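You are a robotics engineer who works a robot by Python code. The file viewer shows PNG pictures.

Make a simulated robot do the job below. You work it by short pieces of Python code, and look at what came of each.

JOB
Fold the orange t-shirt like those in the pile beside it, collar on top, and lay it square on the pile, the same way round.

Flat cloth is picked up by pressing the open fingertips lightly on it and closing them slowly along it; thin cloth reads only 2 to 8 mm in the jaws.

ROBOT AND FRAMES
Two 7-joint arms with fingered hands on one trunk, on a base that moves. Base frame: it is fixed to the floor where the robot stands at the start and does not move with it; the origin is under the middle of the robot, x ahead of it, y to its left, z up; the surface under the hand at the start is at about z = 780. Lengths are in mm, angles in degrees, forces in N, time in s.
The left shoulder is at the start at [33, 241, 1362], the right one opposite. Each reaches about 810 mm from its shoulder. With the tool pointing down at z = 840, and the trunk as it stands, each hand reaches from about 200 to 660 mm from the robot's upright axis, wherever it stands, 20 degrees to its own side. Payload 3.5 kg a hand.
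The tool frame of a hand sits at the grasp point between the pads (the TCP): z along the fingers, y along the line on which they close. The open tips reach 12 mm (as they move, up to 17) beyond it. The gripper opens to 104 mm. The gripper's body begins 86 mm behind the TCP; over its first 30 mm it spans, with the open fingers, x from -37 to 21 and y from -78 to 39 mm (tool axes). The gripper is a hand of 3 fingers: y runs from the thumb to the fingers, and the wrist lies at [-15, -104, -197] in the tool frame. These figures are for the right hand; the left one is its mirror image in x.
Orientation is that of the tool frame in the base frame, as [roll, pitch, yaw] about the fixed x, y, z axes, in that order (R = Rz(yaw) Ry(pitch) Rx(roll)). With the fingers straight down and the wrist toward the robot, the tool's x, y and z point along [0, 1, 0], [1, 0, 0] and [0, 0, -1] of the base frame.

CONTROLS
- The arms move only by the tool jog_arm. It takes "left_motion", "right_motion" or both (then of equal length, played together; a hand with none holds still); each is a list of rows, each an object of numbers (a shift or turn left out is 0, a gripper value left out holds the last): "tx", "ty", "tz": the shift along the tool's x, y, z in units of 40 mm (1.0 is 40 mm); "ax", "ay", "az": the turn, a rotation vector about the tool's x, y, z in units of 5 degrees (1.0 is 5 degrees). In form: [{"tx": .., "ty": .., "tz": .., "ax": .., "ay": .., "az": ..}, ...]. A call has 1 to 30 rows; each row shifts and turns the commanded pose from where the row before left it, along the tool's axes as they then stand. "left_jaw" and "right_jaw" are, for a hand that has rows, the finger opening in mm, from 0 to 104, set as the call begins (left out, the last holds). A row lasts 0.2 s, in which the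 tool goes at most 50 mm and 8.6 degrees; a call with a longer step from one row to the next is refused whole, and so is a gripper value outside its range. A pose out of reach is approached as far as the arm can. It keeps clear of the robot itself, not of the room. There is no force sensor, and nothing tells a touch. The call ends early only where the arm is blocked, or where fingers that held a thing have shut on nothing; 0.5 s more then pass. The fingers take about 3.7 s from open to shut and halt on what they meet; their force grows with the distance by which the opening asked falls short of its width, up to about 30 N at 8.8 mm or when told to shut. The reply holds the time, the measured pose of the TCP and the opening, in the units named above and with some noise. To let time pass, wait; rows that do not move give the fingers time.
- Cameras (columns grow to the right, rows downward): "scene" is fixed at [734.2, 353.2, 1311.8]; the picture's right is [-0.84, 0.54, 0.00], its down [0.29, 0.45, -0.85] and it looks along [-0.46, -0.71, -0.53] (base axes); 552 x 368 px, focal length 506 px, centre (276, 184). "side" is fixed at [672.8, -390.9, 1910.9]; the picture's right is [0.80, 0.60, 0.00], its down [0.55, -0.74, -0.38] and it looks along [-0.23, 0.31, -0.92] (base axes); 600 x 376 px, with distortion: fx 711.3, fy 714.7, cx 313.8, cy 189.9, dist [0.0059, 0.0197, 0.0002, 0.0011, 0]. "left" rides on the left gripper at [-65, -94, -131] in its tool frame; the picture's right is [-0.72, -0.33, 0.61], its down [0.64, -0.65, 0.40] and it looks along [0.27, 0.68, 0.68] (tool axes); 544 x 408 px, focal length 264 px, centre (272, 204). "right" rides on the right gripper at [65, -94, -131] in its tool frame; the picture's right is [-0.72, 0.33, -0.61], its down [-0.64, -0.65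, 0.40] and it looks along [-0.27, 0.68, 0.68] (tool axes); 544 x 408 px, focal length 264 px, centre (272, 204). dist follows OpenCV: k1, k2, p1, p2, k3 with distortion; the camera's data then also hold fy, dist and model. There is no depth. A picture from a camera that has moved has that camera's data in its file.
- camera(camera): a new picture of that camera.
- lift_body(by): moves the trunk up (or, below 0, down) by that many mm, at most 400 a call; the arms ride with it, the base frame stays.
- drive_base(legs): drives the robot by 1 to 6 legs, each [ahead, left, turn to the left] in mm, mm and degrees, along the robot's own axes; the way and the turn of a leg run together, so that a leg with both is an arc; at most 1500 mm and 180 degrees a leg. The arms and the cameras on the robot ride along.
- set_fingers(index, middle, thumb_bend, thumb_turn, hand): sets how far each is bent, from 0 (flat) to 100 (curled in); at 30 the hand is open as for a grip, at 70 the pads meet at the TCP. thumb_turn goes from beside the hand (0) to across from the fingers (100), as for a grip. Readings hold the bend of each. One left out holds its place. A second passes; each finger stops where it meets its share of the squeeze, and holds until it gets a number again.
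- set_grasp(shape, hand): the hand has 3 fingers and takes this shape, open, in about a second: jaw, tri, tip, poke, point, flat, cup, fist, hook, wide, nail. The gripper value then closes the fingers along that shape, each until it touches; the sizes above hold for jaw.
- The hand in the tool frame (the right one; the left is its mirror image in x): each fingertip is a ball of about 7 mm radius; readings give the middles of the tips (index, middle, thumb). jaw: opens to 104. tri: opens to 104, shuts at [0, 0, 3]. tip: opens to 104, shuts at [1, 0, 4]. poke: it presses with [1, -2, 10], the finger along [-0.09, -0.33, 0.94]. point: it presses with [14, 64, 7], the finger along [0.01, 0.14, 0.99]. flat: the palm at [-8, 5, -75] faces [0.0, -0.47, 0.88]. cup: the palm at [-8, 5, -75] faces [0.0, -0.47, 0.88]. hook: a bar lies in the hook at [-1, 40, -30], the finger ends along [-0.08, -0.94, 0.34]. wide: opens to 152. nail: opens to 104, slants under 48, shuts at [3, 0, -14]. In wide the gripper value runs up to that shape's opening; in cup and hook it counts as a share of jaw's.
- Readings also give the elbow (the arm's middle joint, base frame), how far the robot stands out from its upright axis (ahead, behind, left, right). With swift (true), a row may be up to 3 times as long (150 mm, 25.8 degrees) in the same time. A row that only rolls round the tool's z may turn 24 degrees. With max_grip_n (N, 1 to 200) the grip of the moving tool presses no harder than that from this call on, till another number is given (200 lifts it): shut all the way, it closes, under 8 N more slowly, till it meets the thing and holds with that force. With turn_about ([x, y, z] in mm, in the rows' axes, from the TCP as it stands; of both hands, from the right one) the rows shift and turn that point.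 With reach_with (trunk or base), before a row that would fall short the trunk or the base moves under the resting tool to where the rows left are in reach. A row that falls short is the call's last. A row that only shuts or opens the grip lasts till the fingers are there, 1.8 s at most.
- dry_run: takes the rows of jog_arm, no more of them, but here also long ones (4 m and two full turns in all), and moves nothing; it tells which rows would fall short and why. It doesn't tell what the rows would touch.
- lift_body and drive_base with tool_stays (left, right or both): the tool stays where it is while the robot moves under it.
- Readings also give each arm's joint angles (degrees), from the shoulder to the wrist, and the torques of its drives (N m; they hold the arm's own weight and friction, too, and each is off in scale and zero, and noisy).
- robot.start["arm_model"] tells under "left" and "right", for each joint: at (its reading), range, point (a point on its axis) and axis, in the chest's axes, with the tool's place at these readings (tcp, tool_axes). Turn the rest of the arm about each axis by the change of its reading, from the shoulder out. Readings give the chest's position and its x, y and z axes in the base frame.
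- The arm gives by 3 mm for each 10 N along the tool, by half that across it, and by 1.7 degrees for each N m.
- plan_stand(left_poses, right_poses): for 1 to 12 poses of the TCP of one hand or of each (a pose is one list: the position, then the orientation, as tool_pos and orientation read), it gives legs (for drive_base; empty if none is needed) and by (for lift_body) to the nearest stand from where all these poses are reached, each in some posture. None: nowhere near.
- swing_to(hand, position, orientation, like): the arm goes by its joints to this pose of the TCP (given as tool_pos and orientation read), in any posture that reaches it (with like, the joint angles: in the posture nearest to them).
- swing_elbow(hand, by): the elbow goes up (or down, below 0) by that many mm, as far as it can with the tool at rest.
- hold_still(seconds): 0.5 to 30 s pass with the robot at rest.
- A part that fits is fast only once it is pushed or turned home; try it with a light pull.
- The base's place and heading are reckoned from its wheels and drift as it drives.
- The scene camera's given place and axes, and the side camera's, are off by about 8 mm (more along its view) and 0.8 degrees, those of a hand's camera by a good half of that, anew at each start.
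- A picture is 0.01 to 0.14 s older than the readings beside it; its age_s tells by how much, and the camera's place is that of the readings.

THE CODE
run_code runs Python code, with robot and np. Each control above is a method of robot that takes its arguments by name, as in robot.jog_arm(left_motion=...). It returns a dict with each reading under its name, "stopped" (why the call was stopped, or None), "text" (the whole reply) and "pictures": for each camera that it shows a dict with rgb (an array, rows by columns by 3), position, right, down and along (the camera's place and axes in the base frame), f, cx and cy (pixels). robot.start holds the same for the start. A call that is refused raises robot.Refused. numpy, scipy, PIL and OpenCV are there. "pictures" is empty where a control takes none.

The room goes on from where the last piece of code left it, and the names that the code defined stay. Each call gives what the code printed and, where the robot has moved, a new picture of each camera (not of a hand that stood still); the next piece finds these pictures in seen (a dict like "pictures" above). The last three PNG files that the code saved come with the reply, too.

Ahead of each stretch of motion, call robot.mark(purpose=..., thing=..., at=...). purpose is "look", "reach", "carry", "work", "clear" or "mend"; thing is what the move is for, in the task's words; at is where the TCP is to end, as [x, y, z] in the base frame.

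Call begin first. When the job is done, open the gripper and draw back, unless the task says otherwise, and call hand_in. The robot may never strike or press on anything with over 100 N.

Request:
begin()

```text
The code runs in /workdir/runs/start0.
time_s: 0.0
left_tool_pos: [345.0, 33.5, 1056.7]
left_orientation: [-180.0, 0.0, 90.0]
left_opening: 103.8
left_shape: jaw
left_bend: [30.0, 30.0, 30.0, 97.0]
left_fingertips: [[-6.3, 58.3, 2.8], [10.6, 58.6, 4.1], [0.4, -59.0, 2.2]]
left_joint angles: [82.0, 18.9, -105.4, 128.9, 36.8, -96.7, 113.2]
left_joint torques: [10.54, -0.33, 5.1, 1.47, -0.57, -0.08, -0.02]
left_elbow: [322.0, 312.0, 1303.0]
right_tool_pos: [400.7, -251.0, 1070.3]
right_orientation: [-180.0, 0.0, 90.0]
right_opening: 103.5
right_shape: jaw
right_bend: [30.0, 30.0, 30.0, 97.0]
right_fingertips: [[5.3, 57.7, 3.6], [-11.0, 59.2, 4.2], [0.3, -59.3, 2.2]]
right_joint angles: [9.8, 22.0, -5.6, 133.9, 16.4, -100.8, 19.3]
right_joint torques: [3.86, 2.24, 1.27, 4.51, -0.1, 0.73, 0.04]
right_elbow: [99.0, -351.0, 1088.0]
trunk travel left (down, up): [-457.0, 297.0]
robot x, y, heading: [-0.2, -2.0, -0.0]
stands out: [480.0, 240.0, 380.0, 420.0]
chest position: [13.1, 0.0, 1362.6]
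chest axes: [[0.9993, 0.0, -0.0364], [0.0, 1.0, 0.0], [0.0364, 0.0, 0.9993]]
at 0 s; pictures: scene, right, left, side
```

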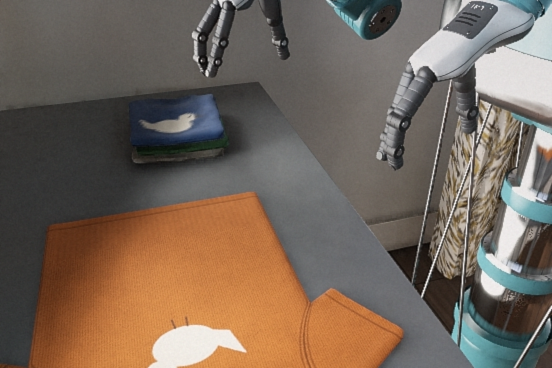

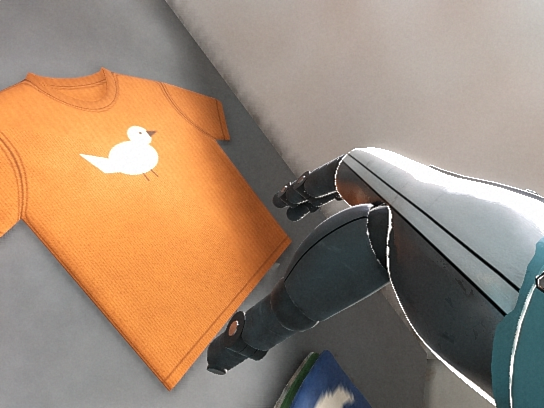

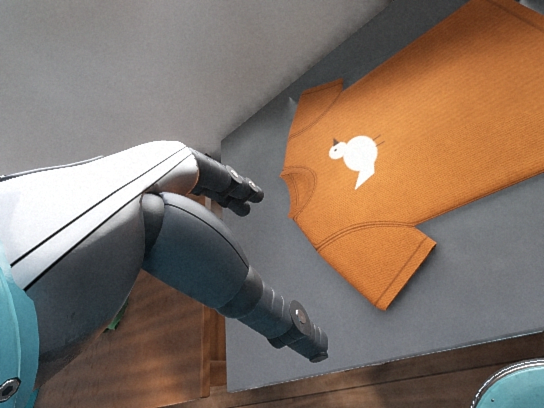

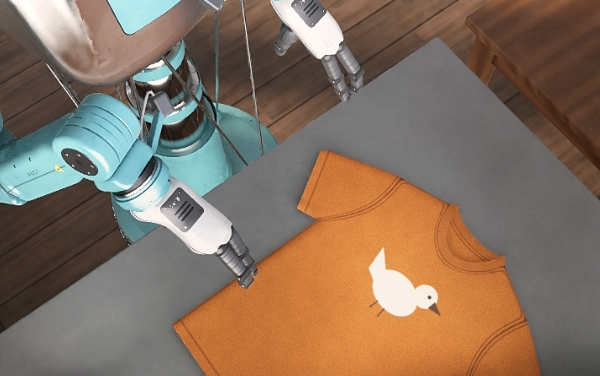

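```python
import numpy as np, cv2, json
from PIL import Image
S=robot.start
print(S.keys())
P0=S['pictures']
for k,p in P0.items():
    print(k,{a:(b if a!='rgb' else b.shape) for a,b in p.items()})
print(json.dumps(S['arm_model']))
def save(p,name,s=2,crop=None):
    im=p['rgb'] if isinstance(p,dict) else p
    if crop: im=im[crop[1]:crop[3],crop[0]:crop[2]]
    Image.fromarray(cv2.resize(np.ascontiguousarray(im).astype(np.uint8),None,fx=s,fy=s,interpolation=cv2.INTER_CUBIC)).save(name)
save(P0['scene'],'a.png',8,(110,75,250,180))
save(P0['right'],'b.png',3)
save(P0['scene'],'c.png',3)
```

```text
dict_keys(['stopped', 'text', 'time_s', 'left_tool_pos', 'left_orientation', 'left_opening', 'left_shape', 'left_bend', 'left_fingertips', 'left_joint angles', 'left_joint torques', 'left_elbow', 'right_tool_pos', 'right_orientation', 'right_opening', 'right_shape', 'right_bend', 'right_fingertips', 'right_joint angles', 'right_joint torques', 'right_elbow', 'trunk travel left (down, up)', 'robot x, y, heading', 'stands out', 'chest position', 'chest axes', 'pictures', 'arm_model'])
scene {'position': array([ 734.2,  353.2, 1311.8]), 'right': array([-0.8389,  0.5442,  0.    ]), 'down': array([ 0.2894,  0.4461, -0.8469]), 'along': array([-0.4609, -0.7105, -0.5317]), 'f': 505.5, 'cx': 276.0, 'cy': 184.0, 'age_s': 0.032, 'rgb': (368, 552, 3)}
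right {'position': array([ 306.7, -186.5, 1201.5]), 'right': array([ 0.3277, -0.7191,  0.6128]), 'down': array([-0.6532, -0.6411, -0.403 ]), 'along': array([ 0.6825, -0.2682, -0.6798]), 'f': 263.6, 'cx': 272.0, 'cy': 204.0, 'age_s': 0.027, 'rgb': (408, 544, 3)}
left {'position': array([ 251.7,  -31.8, 1187.6]), 'right': array([-0.3272, -0.7192, -0.6129]), 'down': array([-0.6539,  0.6406, -0.4026]), 'along': array([ 0.6821,  0.269 , -0.6799]), 'f': 263.6, 'cx': 272.0, 'cy': 204.0, 'age_s': 0.039, 'rgb': (408, 544, 3)}
side {'position': array([ 672.8, -390.9, 1910.9]), 'right': array([0.8009, 0.5988, 0.    ]), 'down': array([ 0.5535, -0.7403, -0.3815]), 'along': array([-0.2285,  0.3056, -0.9243]), 'f': 711.3, 'cx': 313.8, 'cy': 189.9, 'fy': 714.7, 'dist': array([0.0059, 0.0197, 0.0002, 0.0011, 0.    ]), 'model': 'radial', 'age_s': 0.042, 'rgb': (376, 600, 3)}
{"left": {"at": [82.04, 18.87, -105.42, 128.9, 36.76, -96.7, 113.21], "range": [[-66.0, 170.0], [-23.0, 147.0], [-147.0, 147.0], [2.0, 144.0], [-164.0, 164.0], [-115.0, 115.0], [-172.0, 172.0]], "point": [[20.0, 173.5, 0.0], [20.0, 240.5, 0.0], [104.8, 269.8, -11.9], [310.4, 311.9, -48.3], [302.7, 221.3, -70.7], [231.4, 48.5, -100.3], [266.0, 48.5, -143.0]], "axis": [[0.0, -1.0, 0.0], [0.1385, 0.0, 0.9904], [-0.9371, -0.3235, 0.1311], [-0.2187, 0.2516, -0.9428], [0.3769, 0.913, 0.1562], [-0.7139, 0.3937, -0.579], [-0.6301, -0.0005, 0.7765]], "slides": [false, false, false, false, false, false, false], "tcp": [342.9, 33.5, -293.7], "tool_axes": [[-0.0006, 1.0, 0.0002], [0.9994, 0.0006, 0.0359], [0.0359, 0.0002, -0.9994]]}, "right": {"at": [9.84, 21.96, -5.64, 133.91, 16.39, -100.83, 19.3], "range": [[-66.0, 170.0], [-23.0, 147.0], [-147.0, 147.0], [2.0, 144.0], [-164.0, 164.0], [-115.0, 115.0], [-172.0, 172.0]], "point":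 [[20.0, -173.5, 0.0], [20.0, -240.5, 0.0], [34.3, -274.4, -82.7], [96.2, -350.7, -271.8], [172.6, -327.7, -222.9], [286.4, -266.1, -84.7], [321.1, -266.1, -127.4]], "axis": [[0.0, -1.0, 0.0], [-0.9853, 0.0, -0.1709], [0.1585, -0.374, -0.9138], [0.0332, -0.923, 0.3835], [0.601, 0.325, 0.7302], [0.2571, -0.9436, 0.2084], [0.6304, 0.0003, -0.7763]], "slides": [false, false, false, false, false, false, false], "tcp": [397.9, -251.0, -278.0], "tool_axes": [[-0.0006, 1.0, -0.0001], [0.9993, 0.0006, 0.0363], [0.0363, 0.0, -0.9993]]}}
at 0 s; pictures: a.png, b.png, c.png
```

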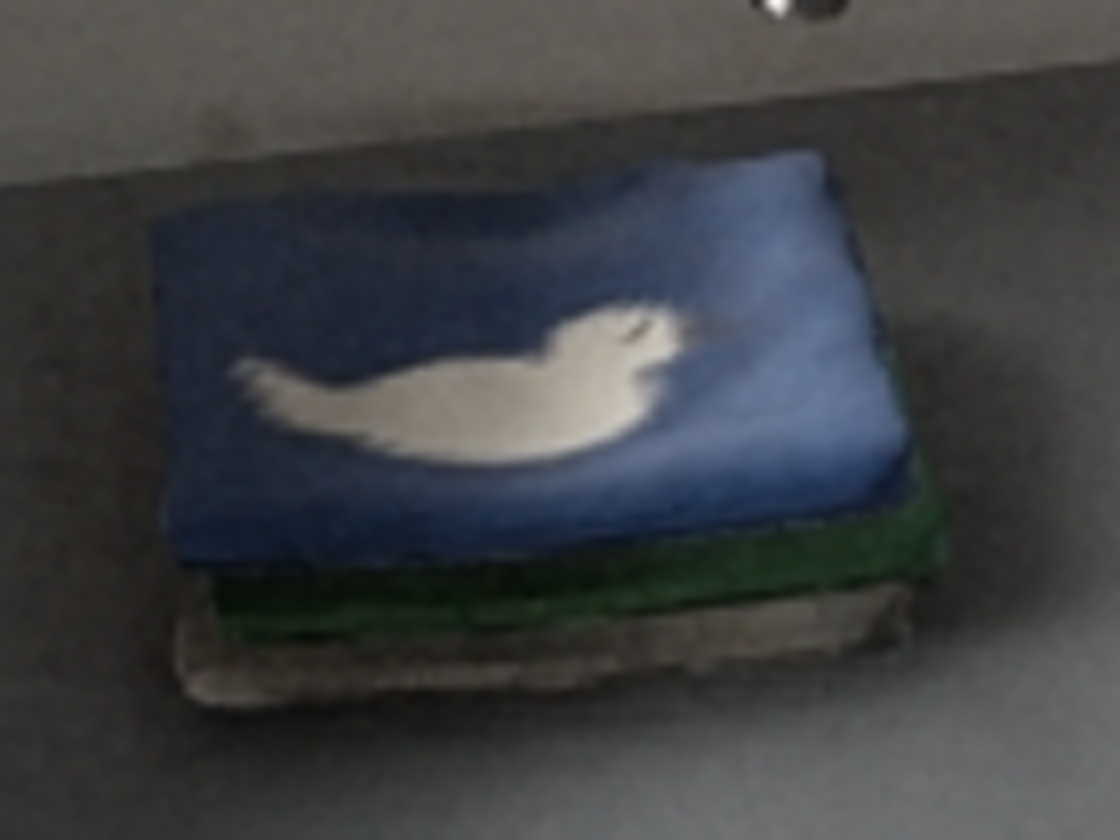

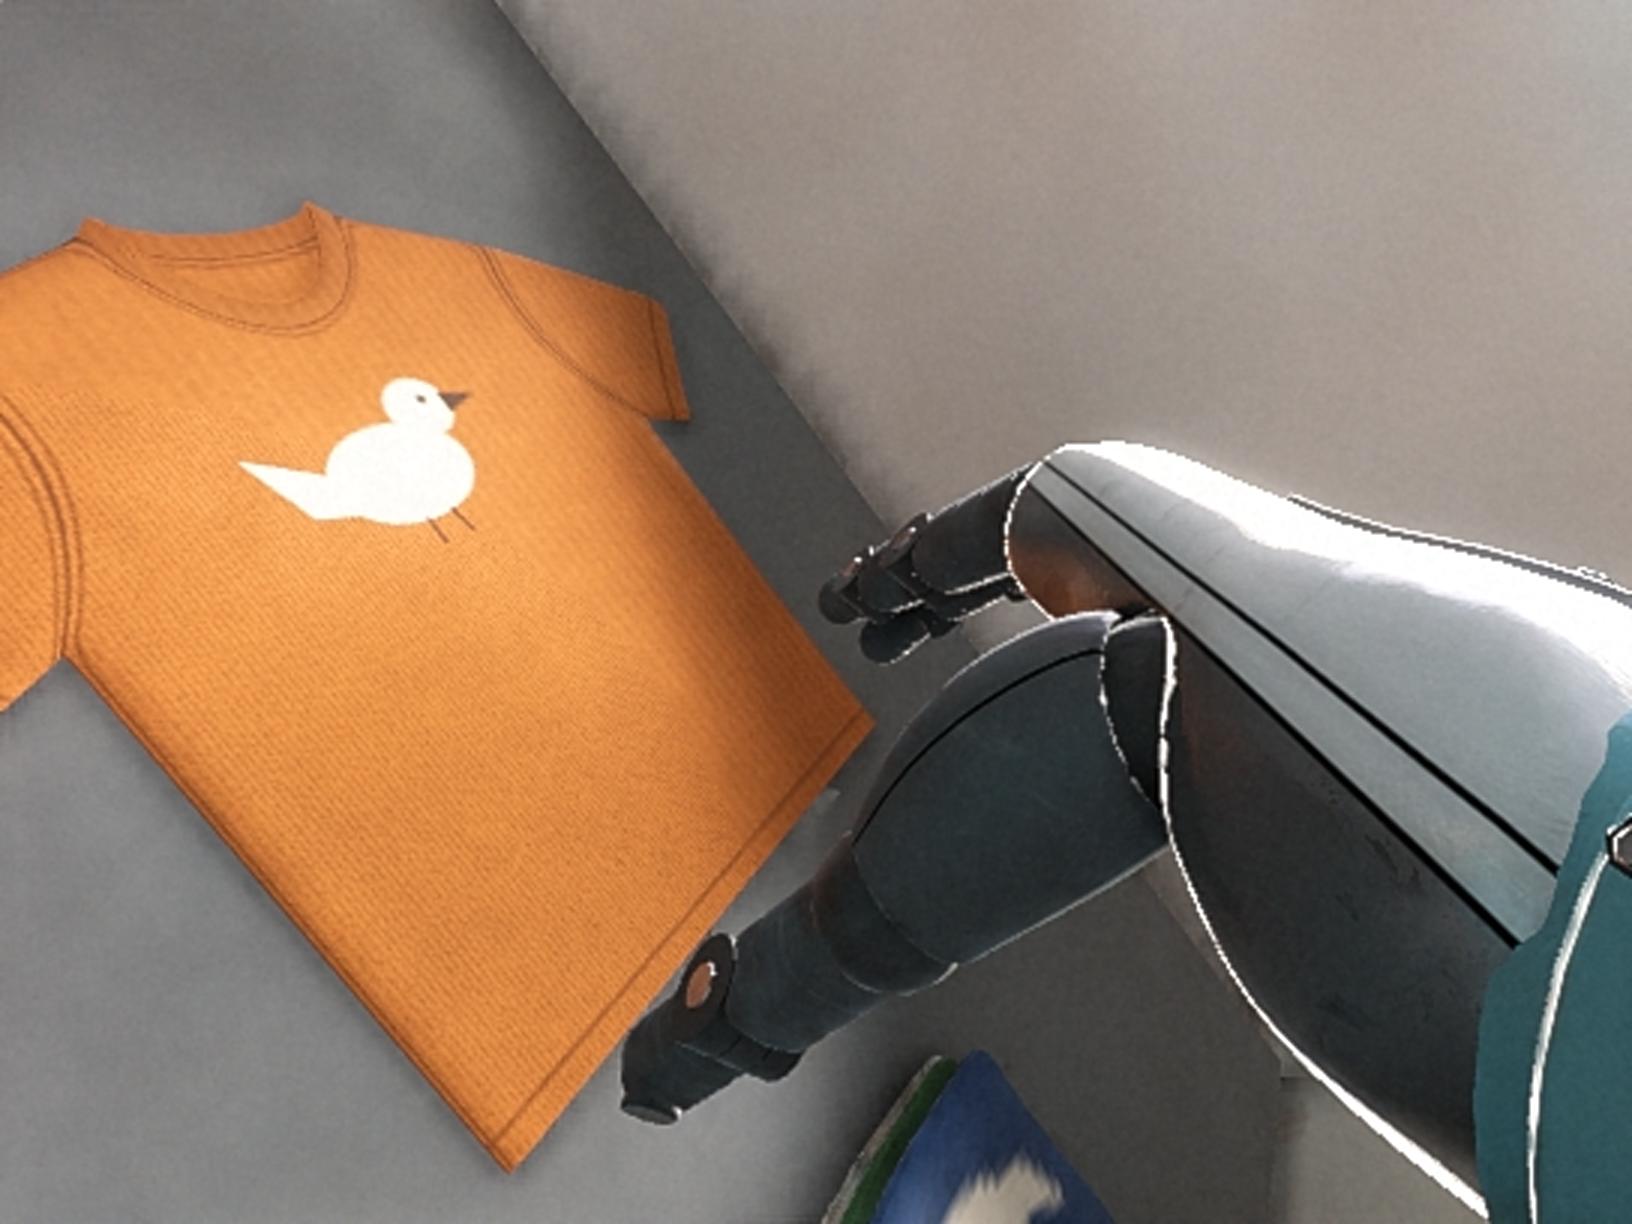

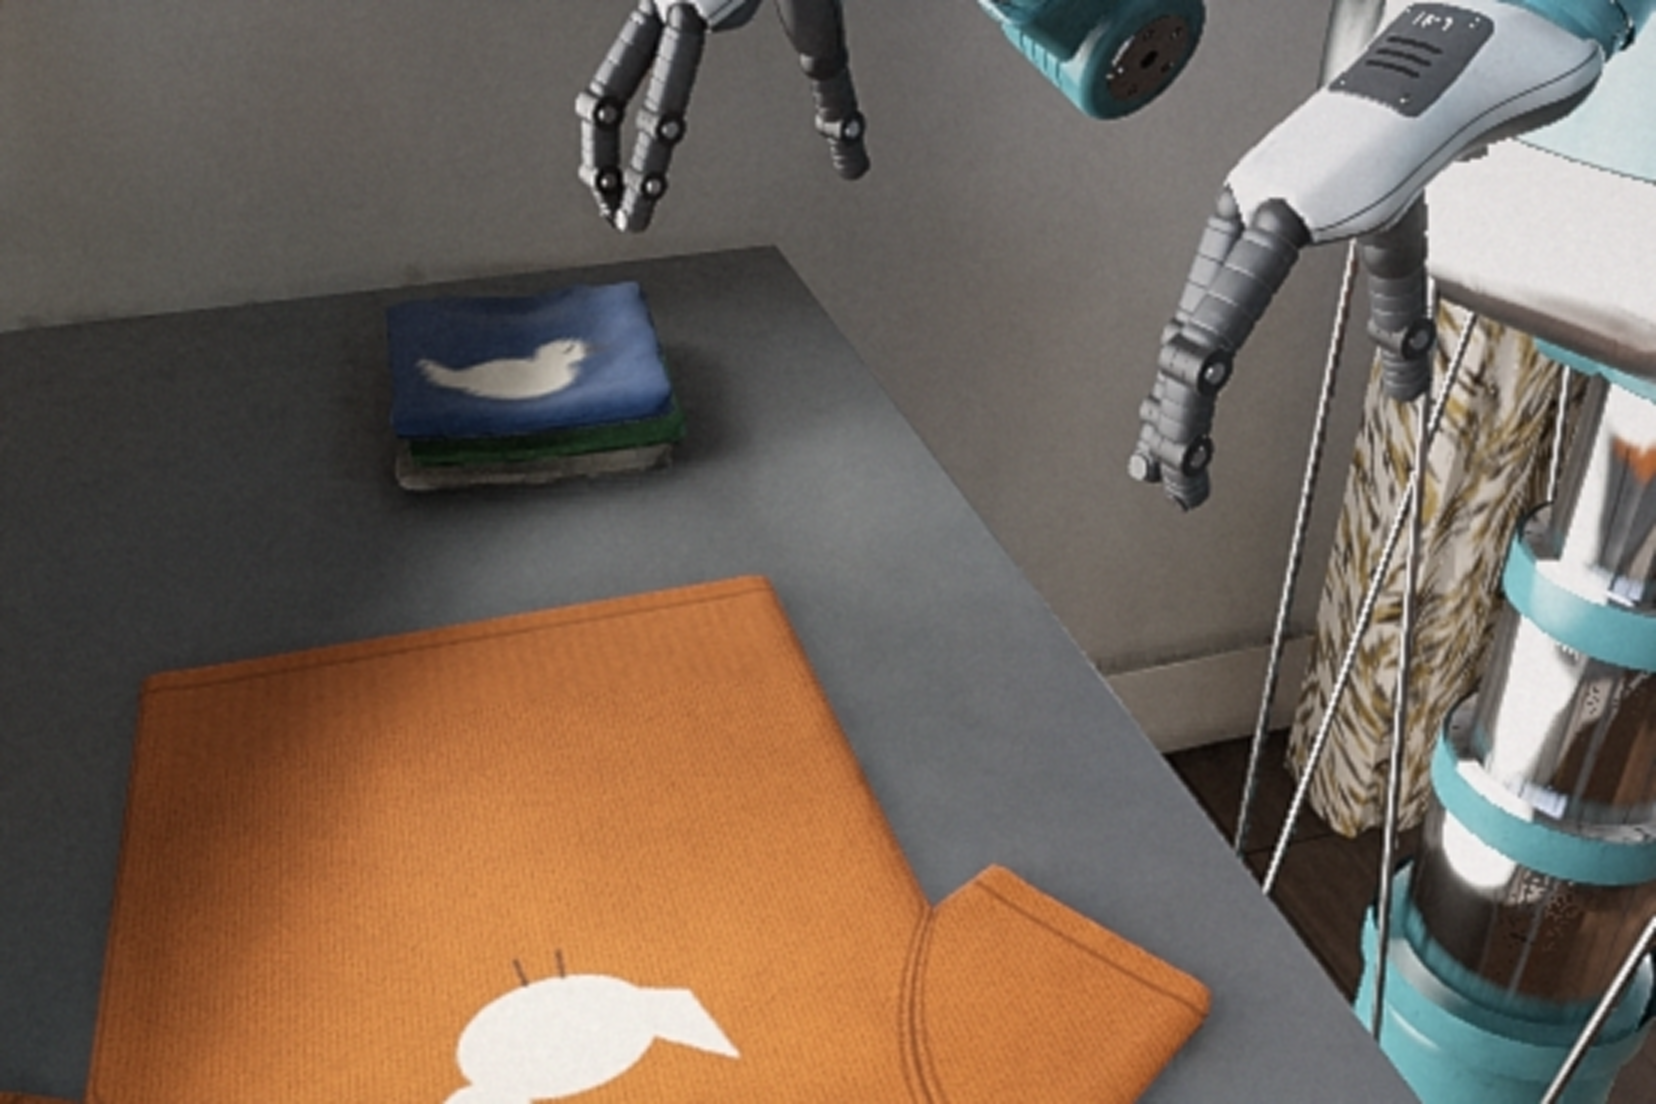

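```python
def proj(p,X):
    X=np.asarray(X,float); d=X-np.array(p['position'])
    x=d@np.array(p['right']);y=d@np.array(p['down']);z=d@np.array(p['along'])
    zz=np.where(z>1,z,np.nan)
    a=x/zz;b=y/zz
    if 'dist' in p:
        k1,k2,p1,p2,k3=p['dist'];r2=a*a+b*b;rad=1+k1*r2+k2*r2**2+k3*r2**3
        a,b=a*rad+2*p1*a*b+p2*(r2+2*a*a),b*rad+p1*(r2+2*b*b)+2*p2*a*b
    return np.stack([p['cx']+p['f']*a,p['cy']+p.get('fy',p['f'])*b],-1)
def ray(p,u,v):
    a=(u-p['cx'])/p['f'];b=(v-p['cy'])/p.get('fy',p['f'])
    if 'dist' in p:
        a,b=cv2.undistortPoints(np.array([[[a,b]]],float),np.eye(3),np.array(p['dist'],float))[0,0]
    d=np.array(p['along'])+a*np.array(p['right'])+b*np.array(p['down'])
    return np.array(p['position']),d/np.linalg.norm(d)
def hit(p,u,v,z=780):
    o,d=ray(p,u,v);return o+d*(z-o[2])/d[2]
def tri(obs):
    A=np.zeros((3,3));b=np.zeros(3)
    rs=[ray(*o) for o in obs]
    for o,d in rs:
        M=np.eye(3)-np.outer(d,d);A+=M;b+=M@o
    X=np.linalg.solve(A,b)
    return X.round(1),[round(float(np.linalg.norm(np.cross(X-o,d))),1) for o,d in rs]
def ortho(p,z=780,xr=(150,1050),yr=(-850,500),s=1.0,grid=100,gain=1):
    # picture: up = +x, left=+y
    xs=np.arange(xr[1],xr[0],-1/s);ys=np.arange(yr[1],yr[0],-1/s)
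    X,Y=np.meshgrid(xs,ys,indexing='ij')
    uv=proj(p,np.stack([X,Y,np.full_like(X,z)],-1));uv=np.nan_to_num(uv,nan=-10).astype(np.float32)
    im=cv2.remap(p['rgb'].astype(np.uint8),uv[...,0]-0.5,uv[...,1]-0.5,cv2.INTER_CUBIC)
    if gain!=1: im=np.clip(im.astype(float)*gain,0,255).astype(np.uint8)
    if grid:
        ov=im.copy()
        for x in range(int(np.ceil(xr[0]/grid))*grid,xr[1],grid):
            r=int(round((xr[1]-x)*s));cv2.line(ov,(0,r),(im.shape[1],r),(0,255,255),1);cv2.putText(im,str(x),(2,r-2),0,0.45,(255,255,0),1);cv2.putText(ov,str(x),(2,r-2),0,0.45,(255,255,0),1)
        for y in range(int(np.ceil(yr[0]/grid))*grid,yr[1],grid):
            c=int(round((yr[1]-y)*s));cv2.line(ov,(c,0),(c,im.shape[0]),(0,255,255),1);cv2.putText(im,str(y),(c+2,12),0,0.45,(255,255,0),1);cv2.putText(ov,str(y),(c+2,12),0,0.45,(255,255,0),1)
        im=cv2.addWeighted(im,0.65,ov,0.35,0)
    return im
def put(im,name): Image.fromarray(im).save(name)
put(ortho(P0['scene'],xr=(50,1050),yr=(-950,500)),'a.png')
put(ortho(P0['side'],xr=(50,1050),yr=(-950,500)),'b.png')
put(np.vstack([ortho(P0['left'],xr=(50,1050),yr=(-950,500),s=.8),ortho(P0['right'],xr=(50,1050),yr=(-950,500),s=.8)]),'c.png')
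```

```text
at 0 s; pictures: a.png, b.png, c.png
```

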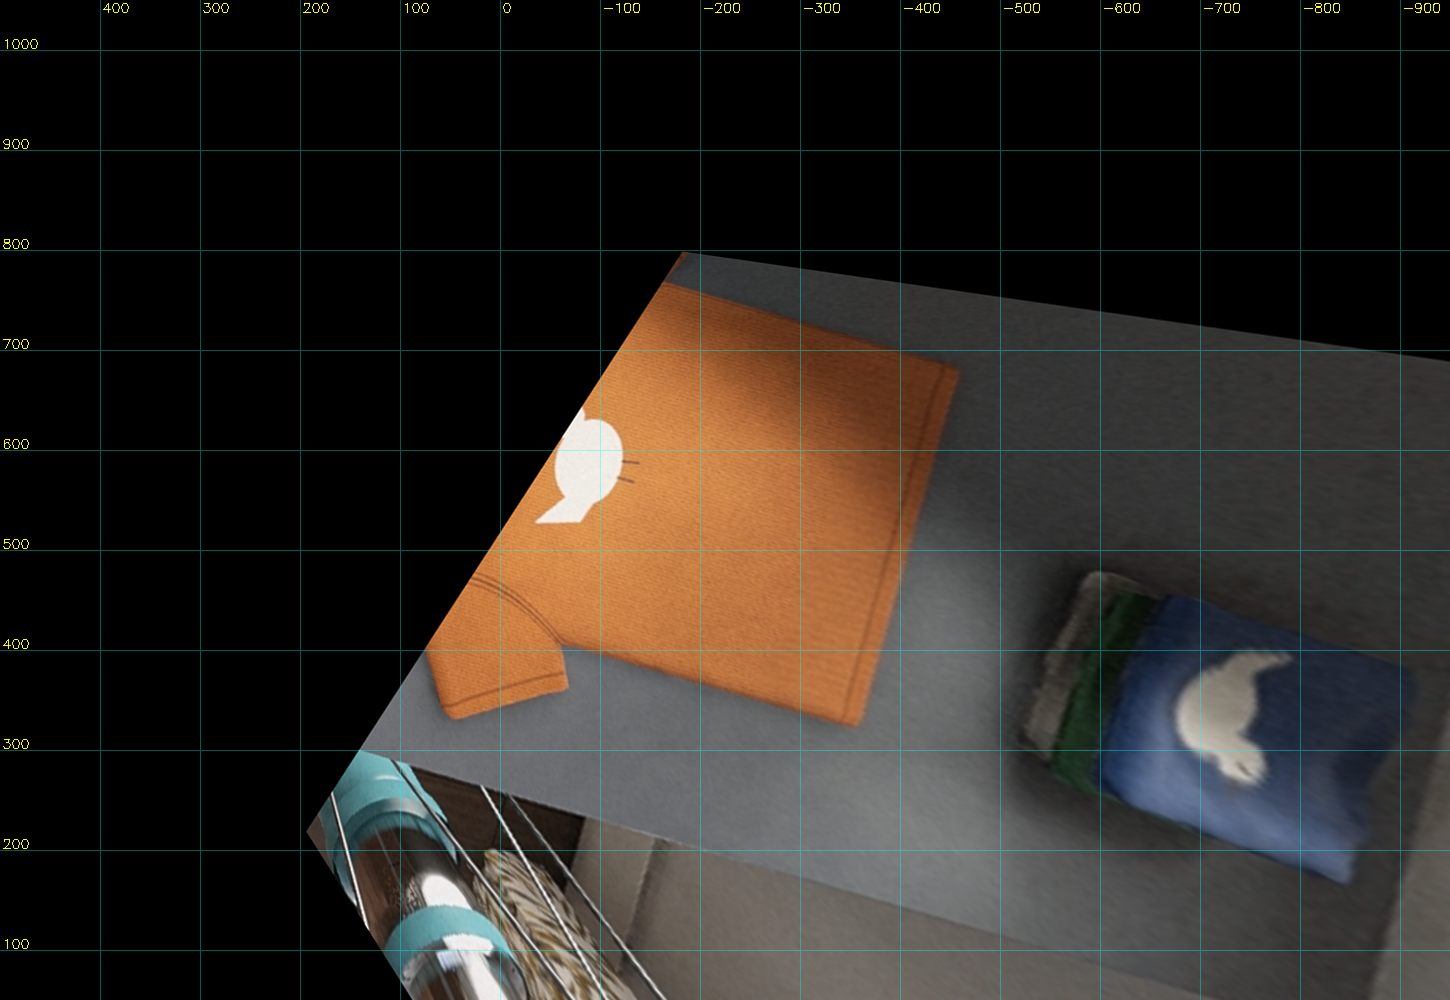

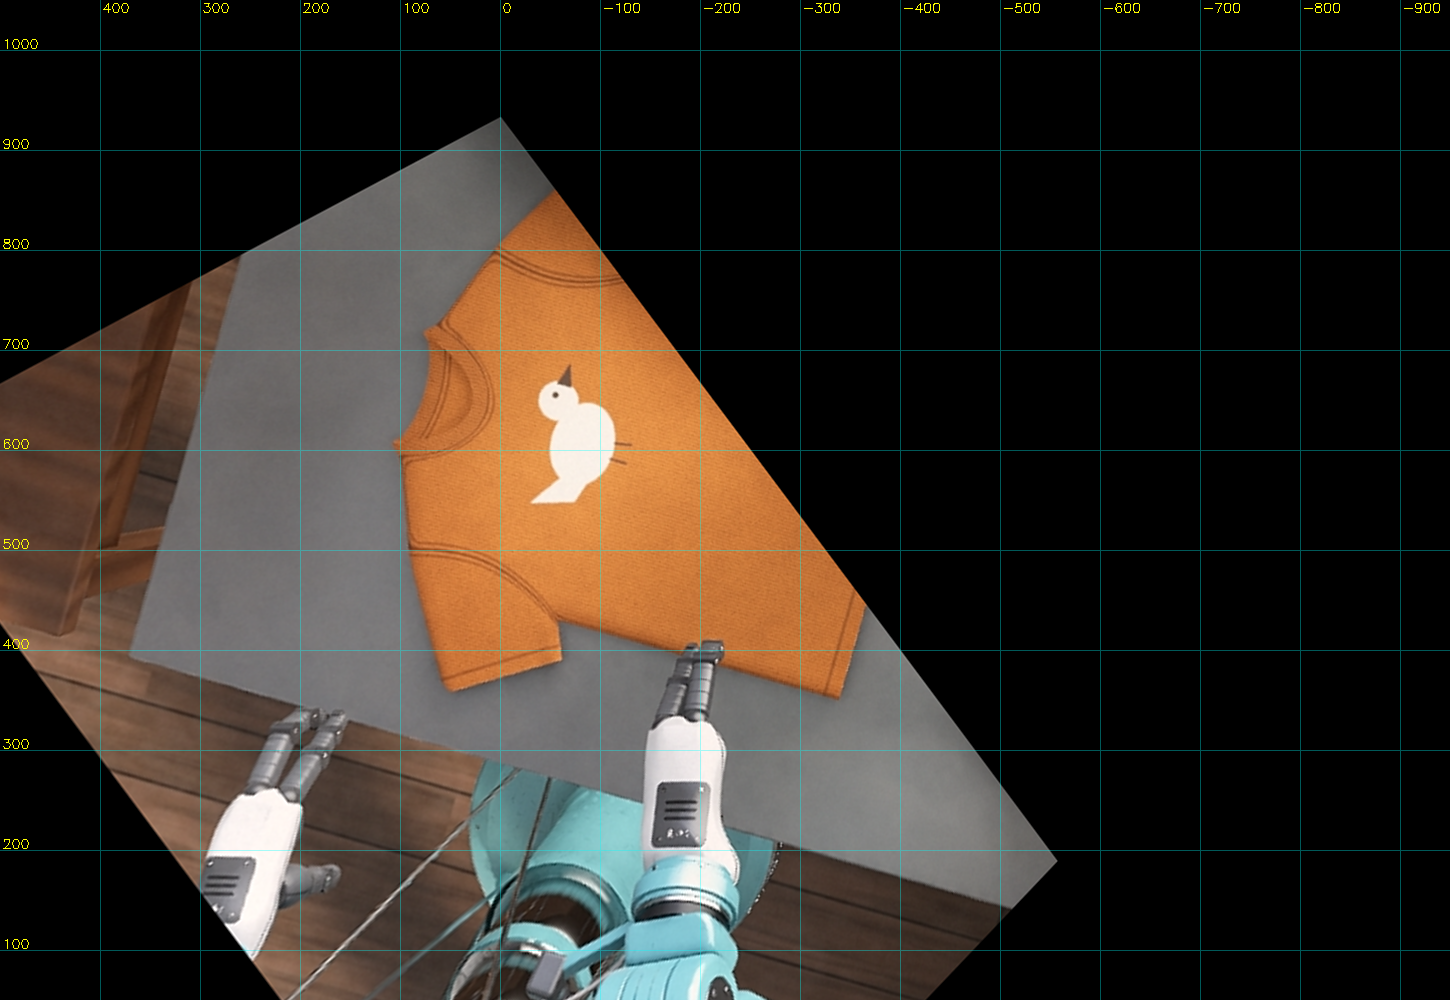

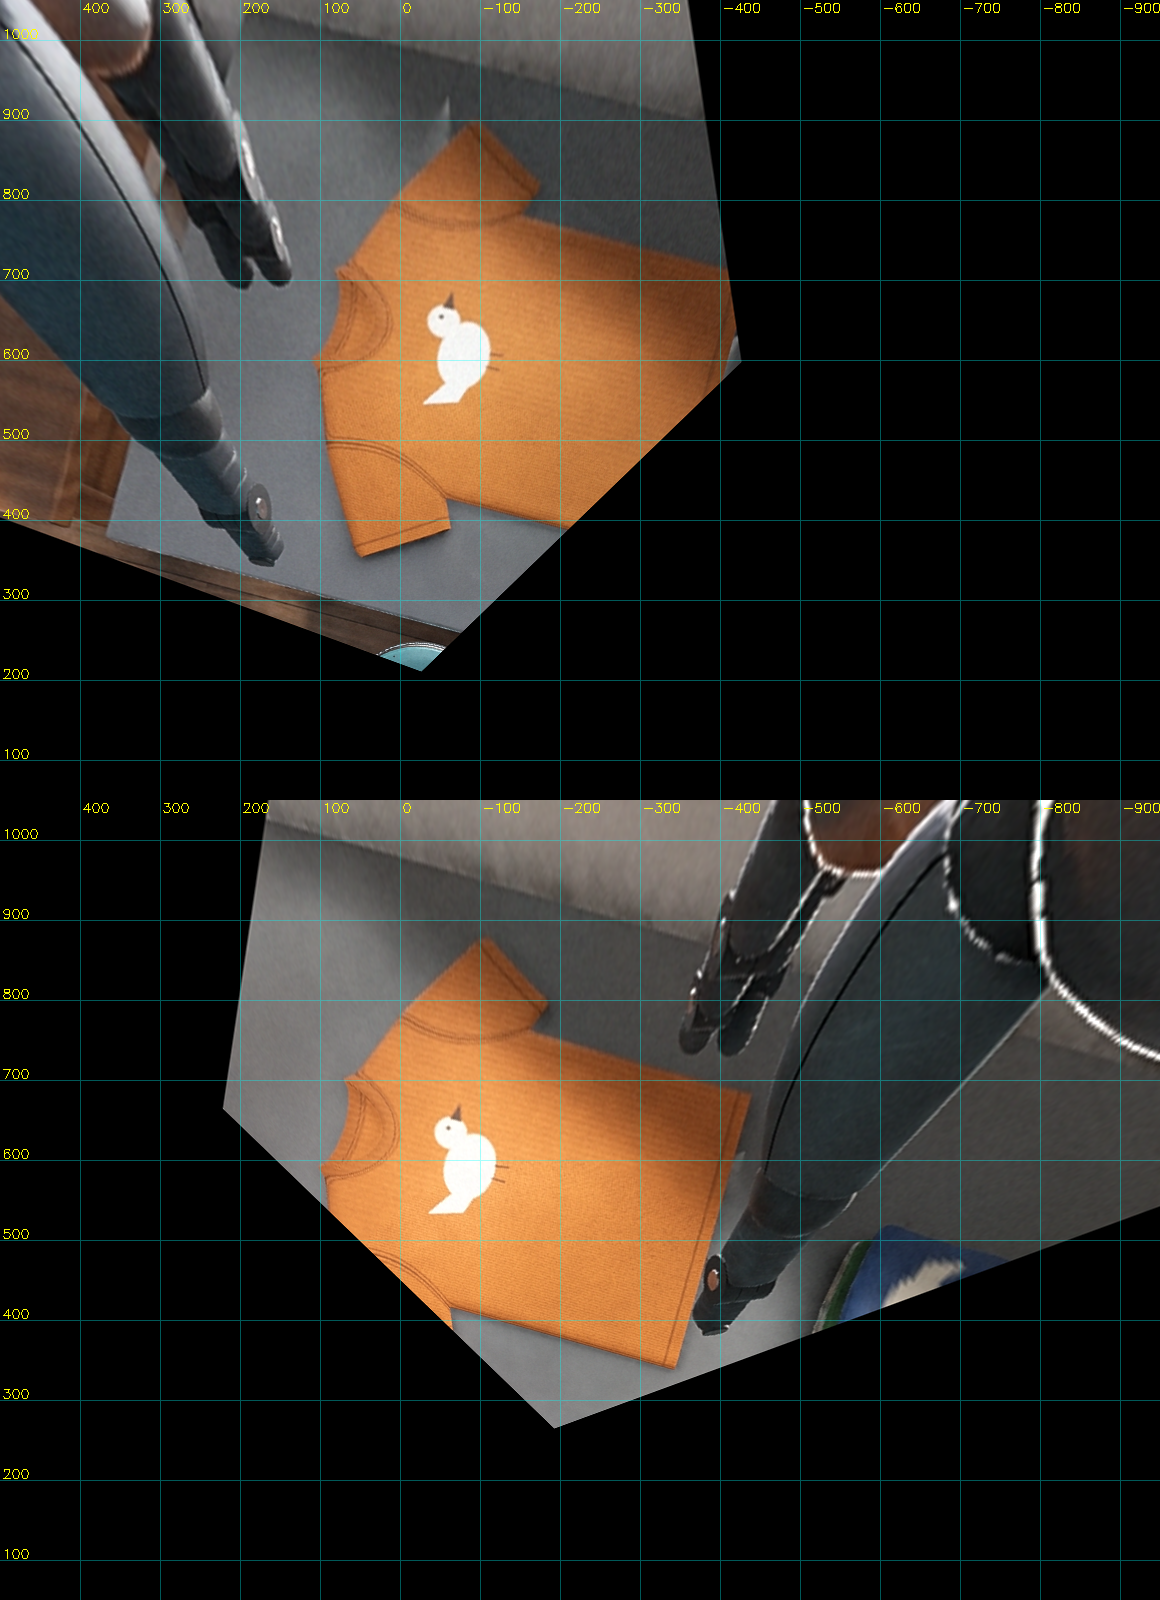

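```python
import datetime
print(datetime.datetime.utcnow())
def avg(cam,n=6):
    ps=[robot.camera(camera=cam)['pictures'][cam] for _ in range(n)]
    p=dict(ps[-1]);p['rgb']=np.mean([q['rgb'].astype(float) for q in ps],0);return p
A0={c:avg(c,8) for c in ['scene','right','left','side']}
def gam(im,g=0.6): return (255*(np.clip(im,0,255)/255.)**g).astype(np.uint8)
save(gam(A0['scene']['rgb'],0.55),'a.png',10,(115,80,245,175))
save(gam(A0['right']['rgb'],0.6),'b.png',10,(260,335,385,408))
put(gam(ortho(A0['scene'],z=835,xr=(150,560),yr=(-850,-430),s=2.5,grid=50),0.6),'c.png')
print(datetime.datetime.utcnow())
```

```text
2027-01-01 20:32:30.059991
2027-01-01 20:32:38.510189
at 0 s; pictures: a.png, b.png, c.png
```

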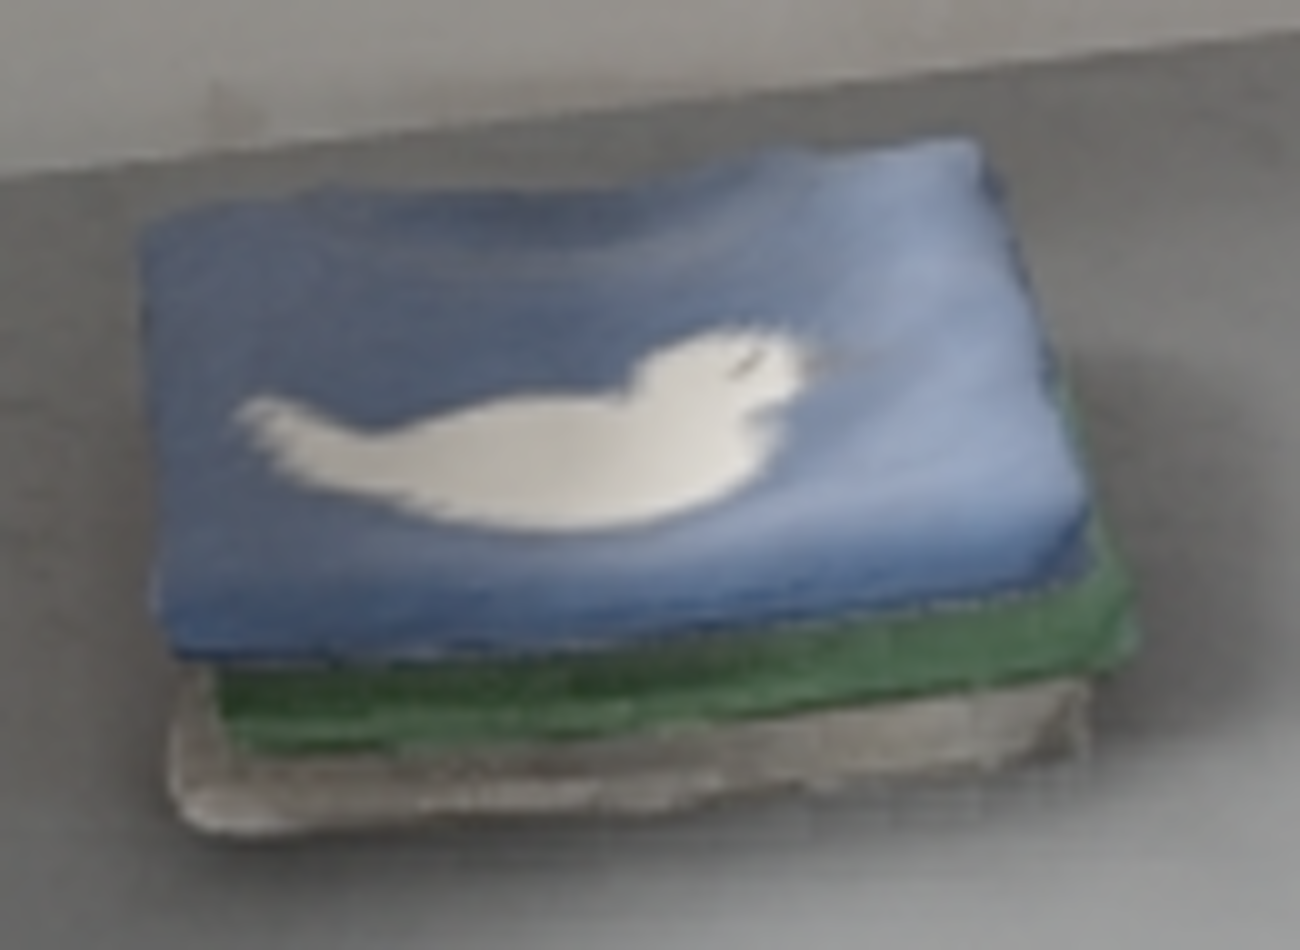

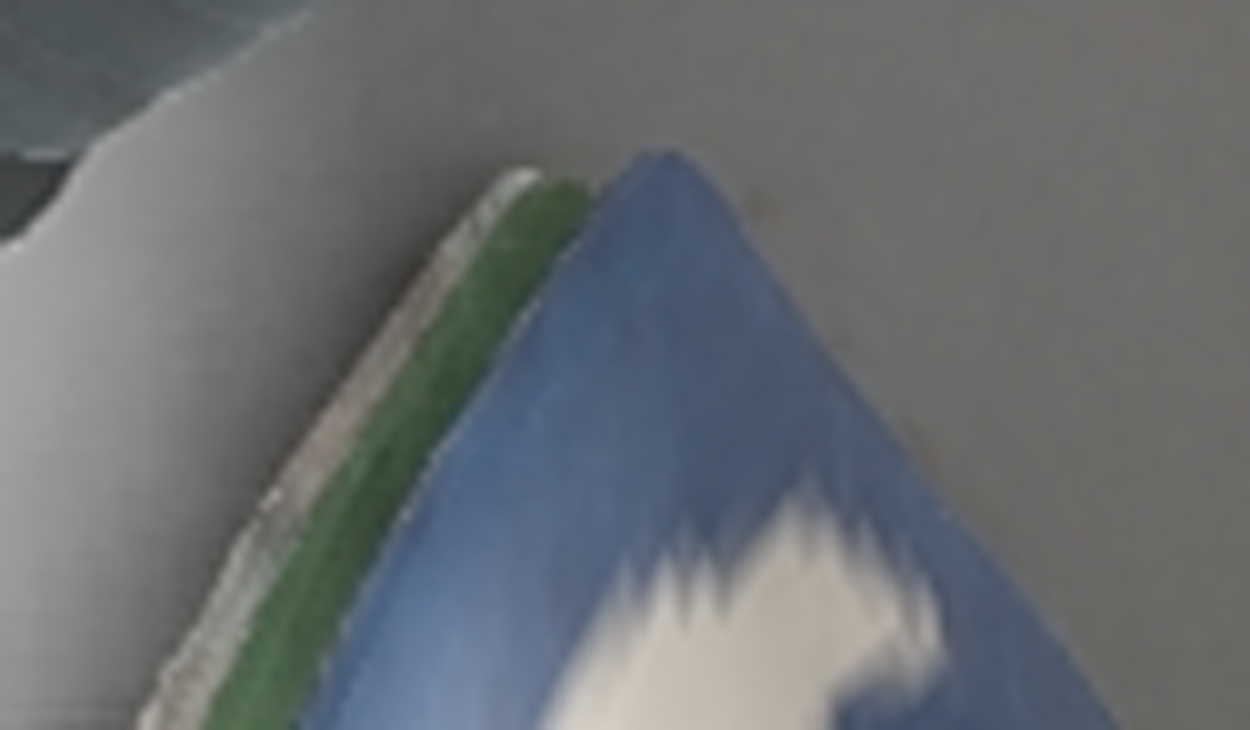

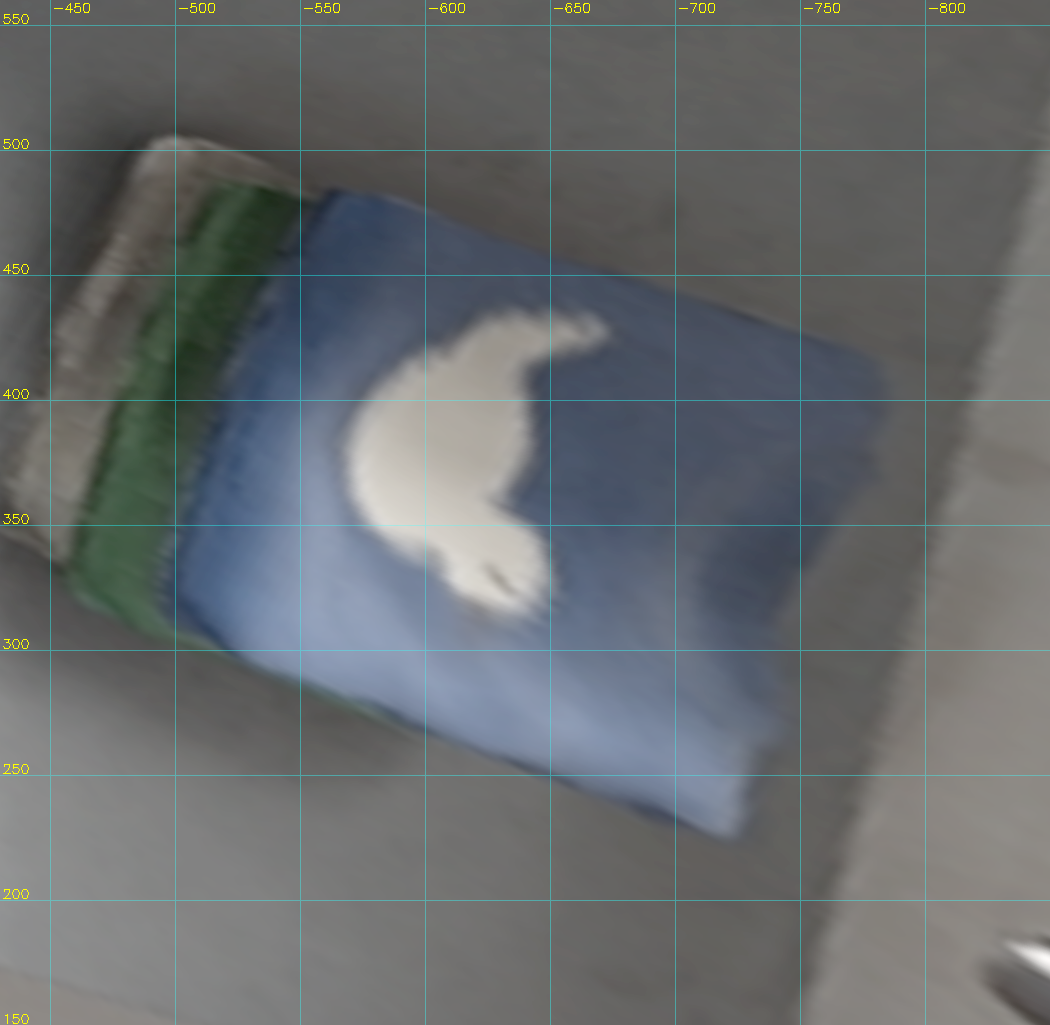

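```python
save(A0['side']['rgb'],'a.png',3)
save(A0['left']['rgb'],'b.png',4,(200,0,544,408))
save(A0['right']['rgb'],'c.png',4,(0,40,400,408))
```

```text
at 0 s; pictures: a.png, b.png, c.png
```

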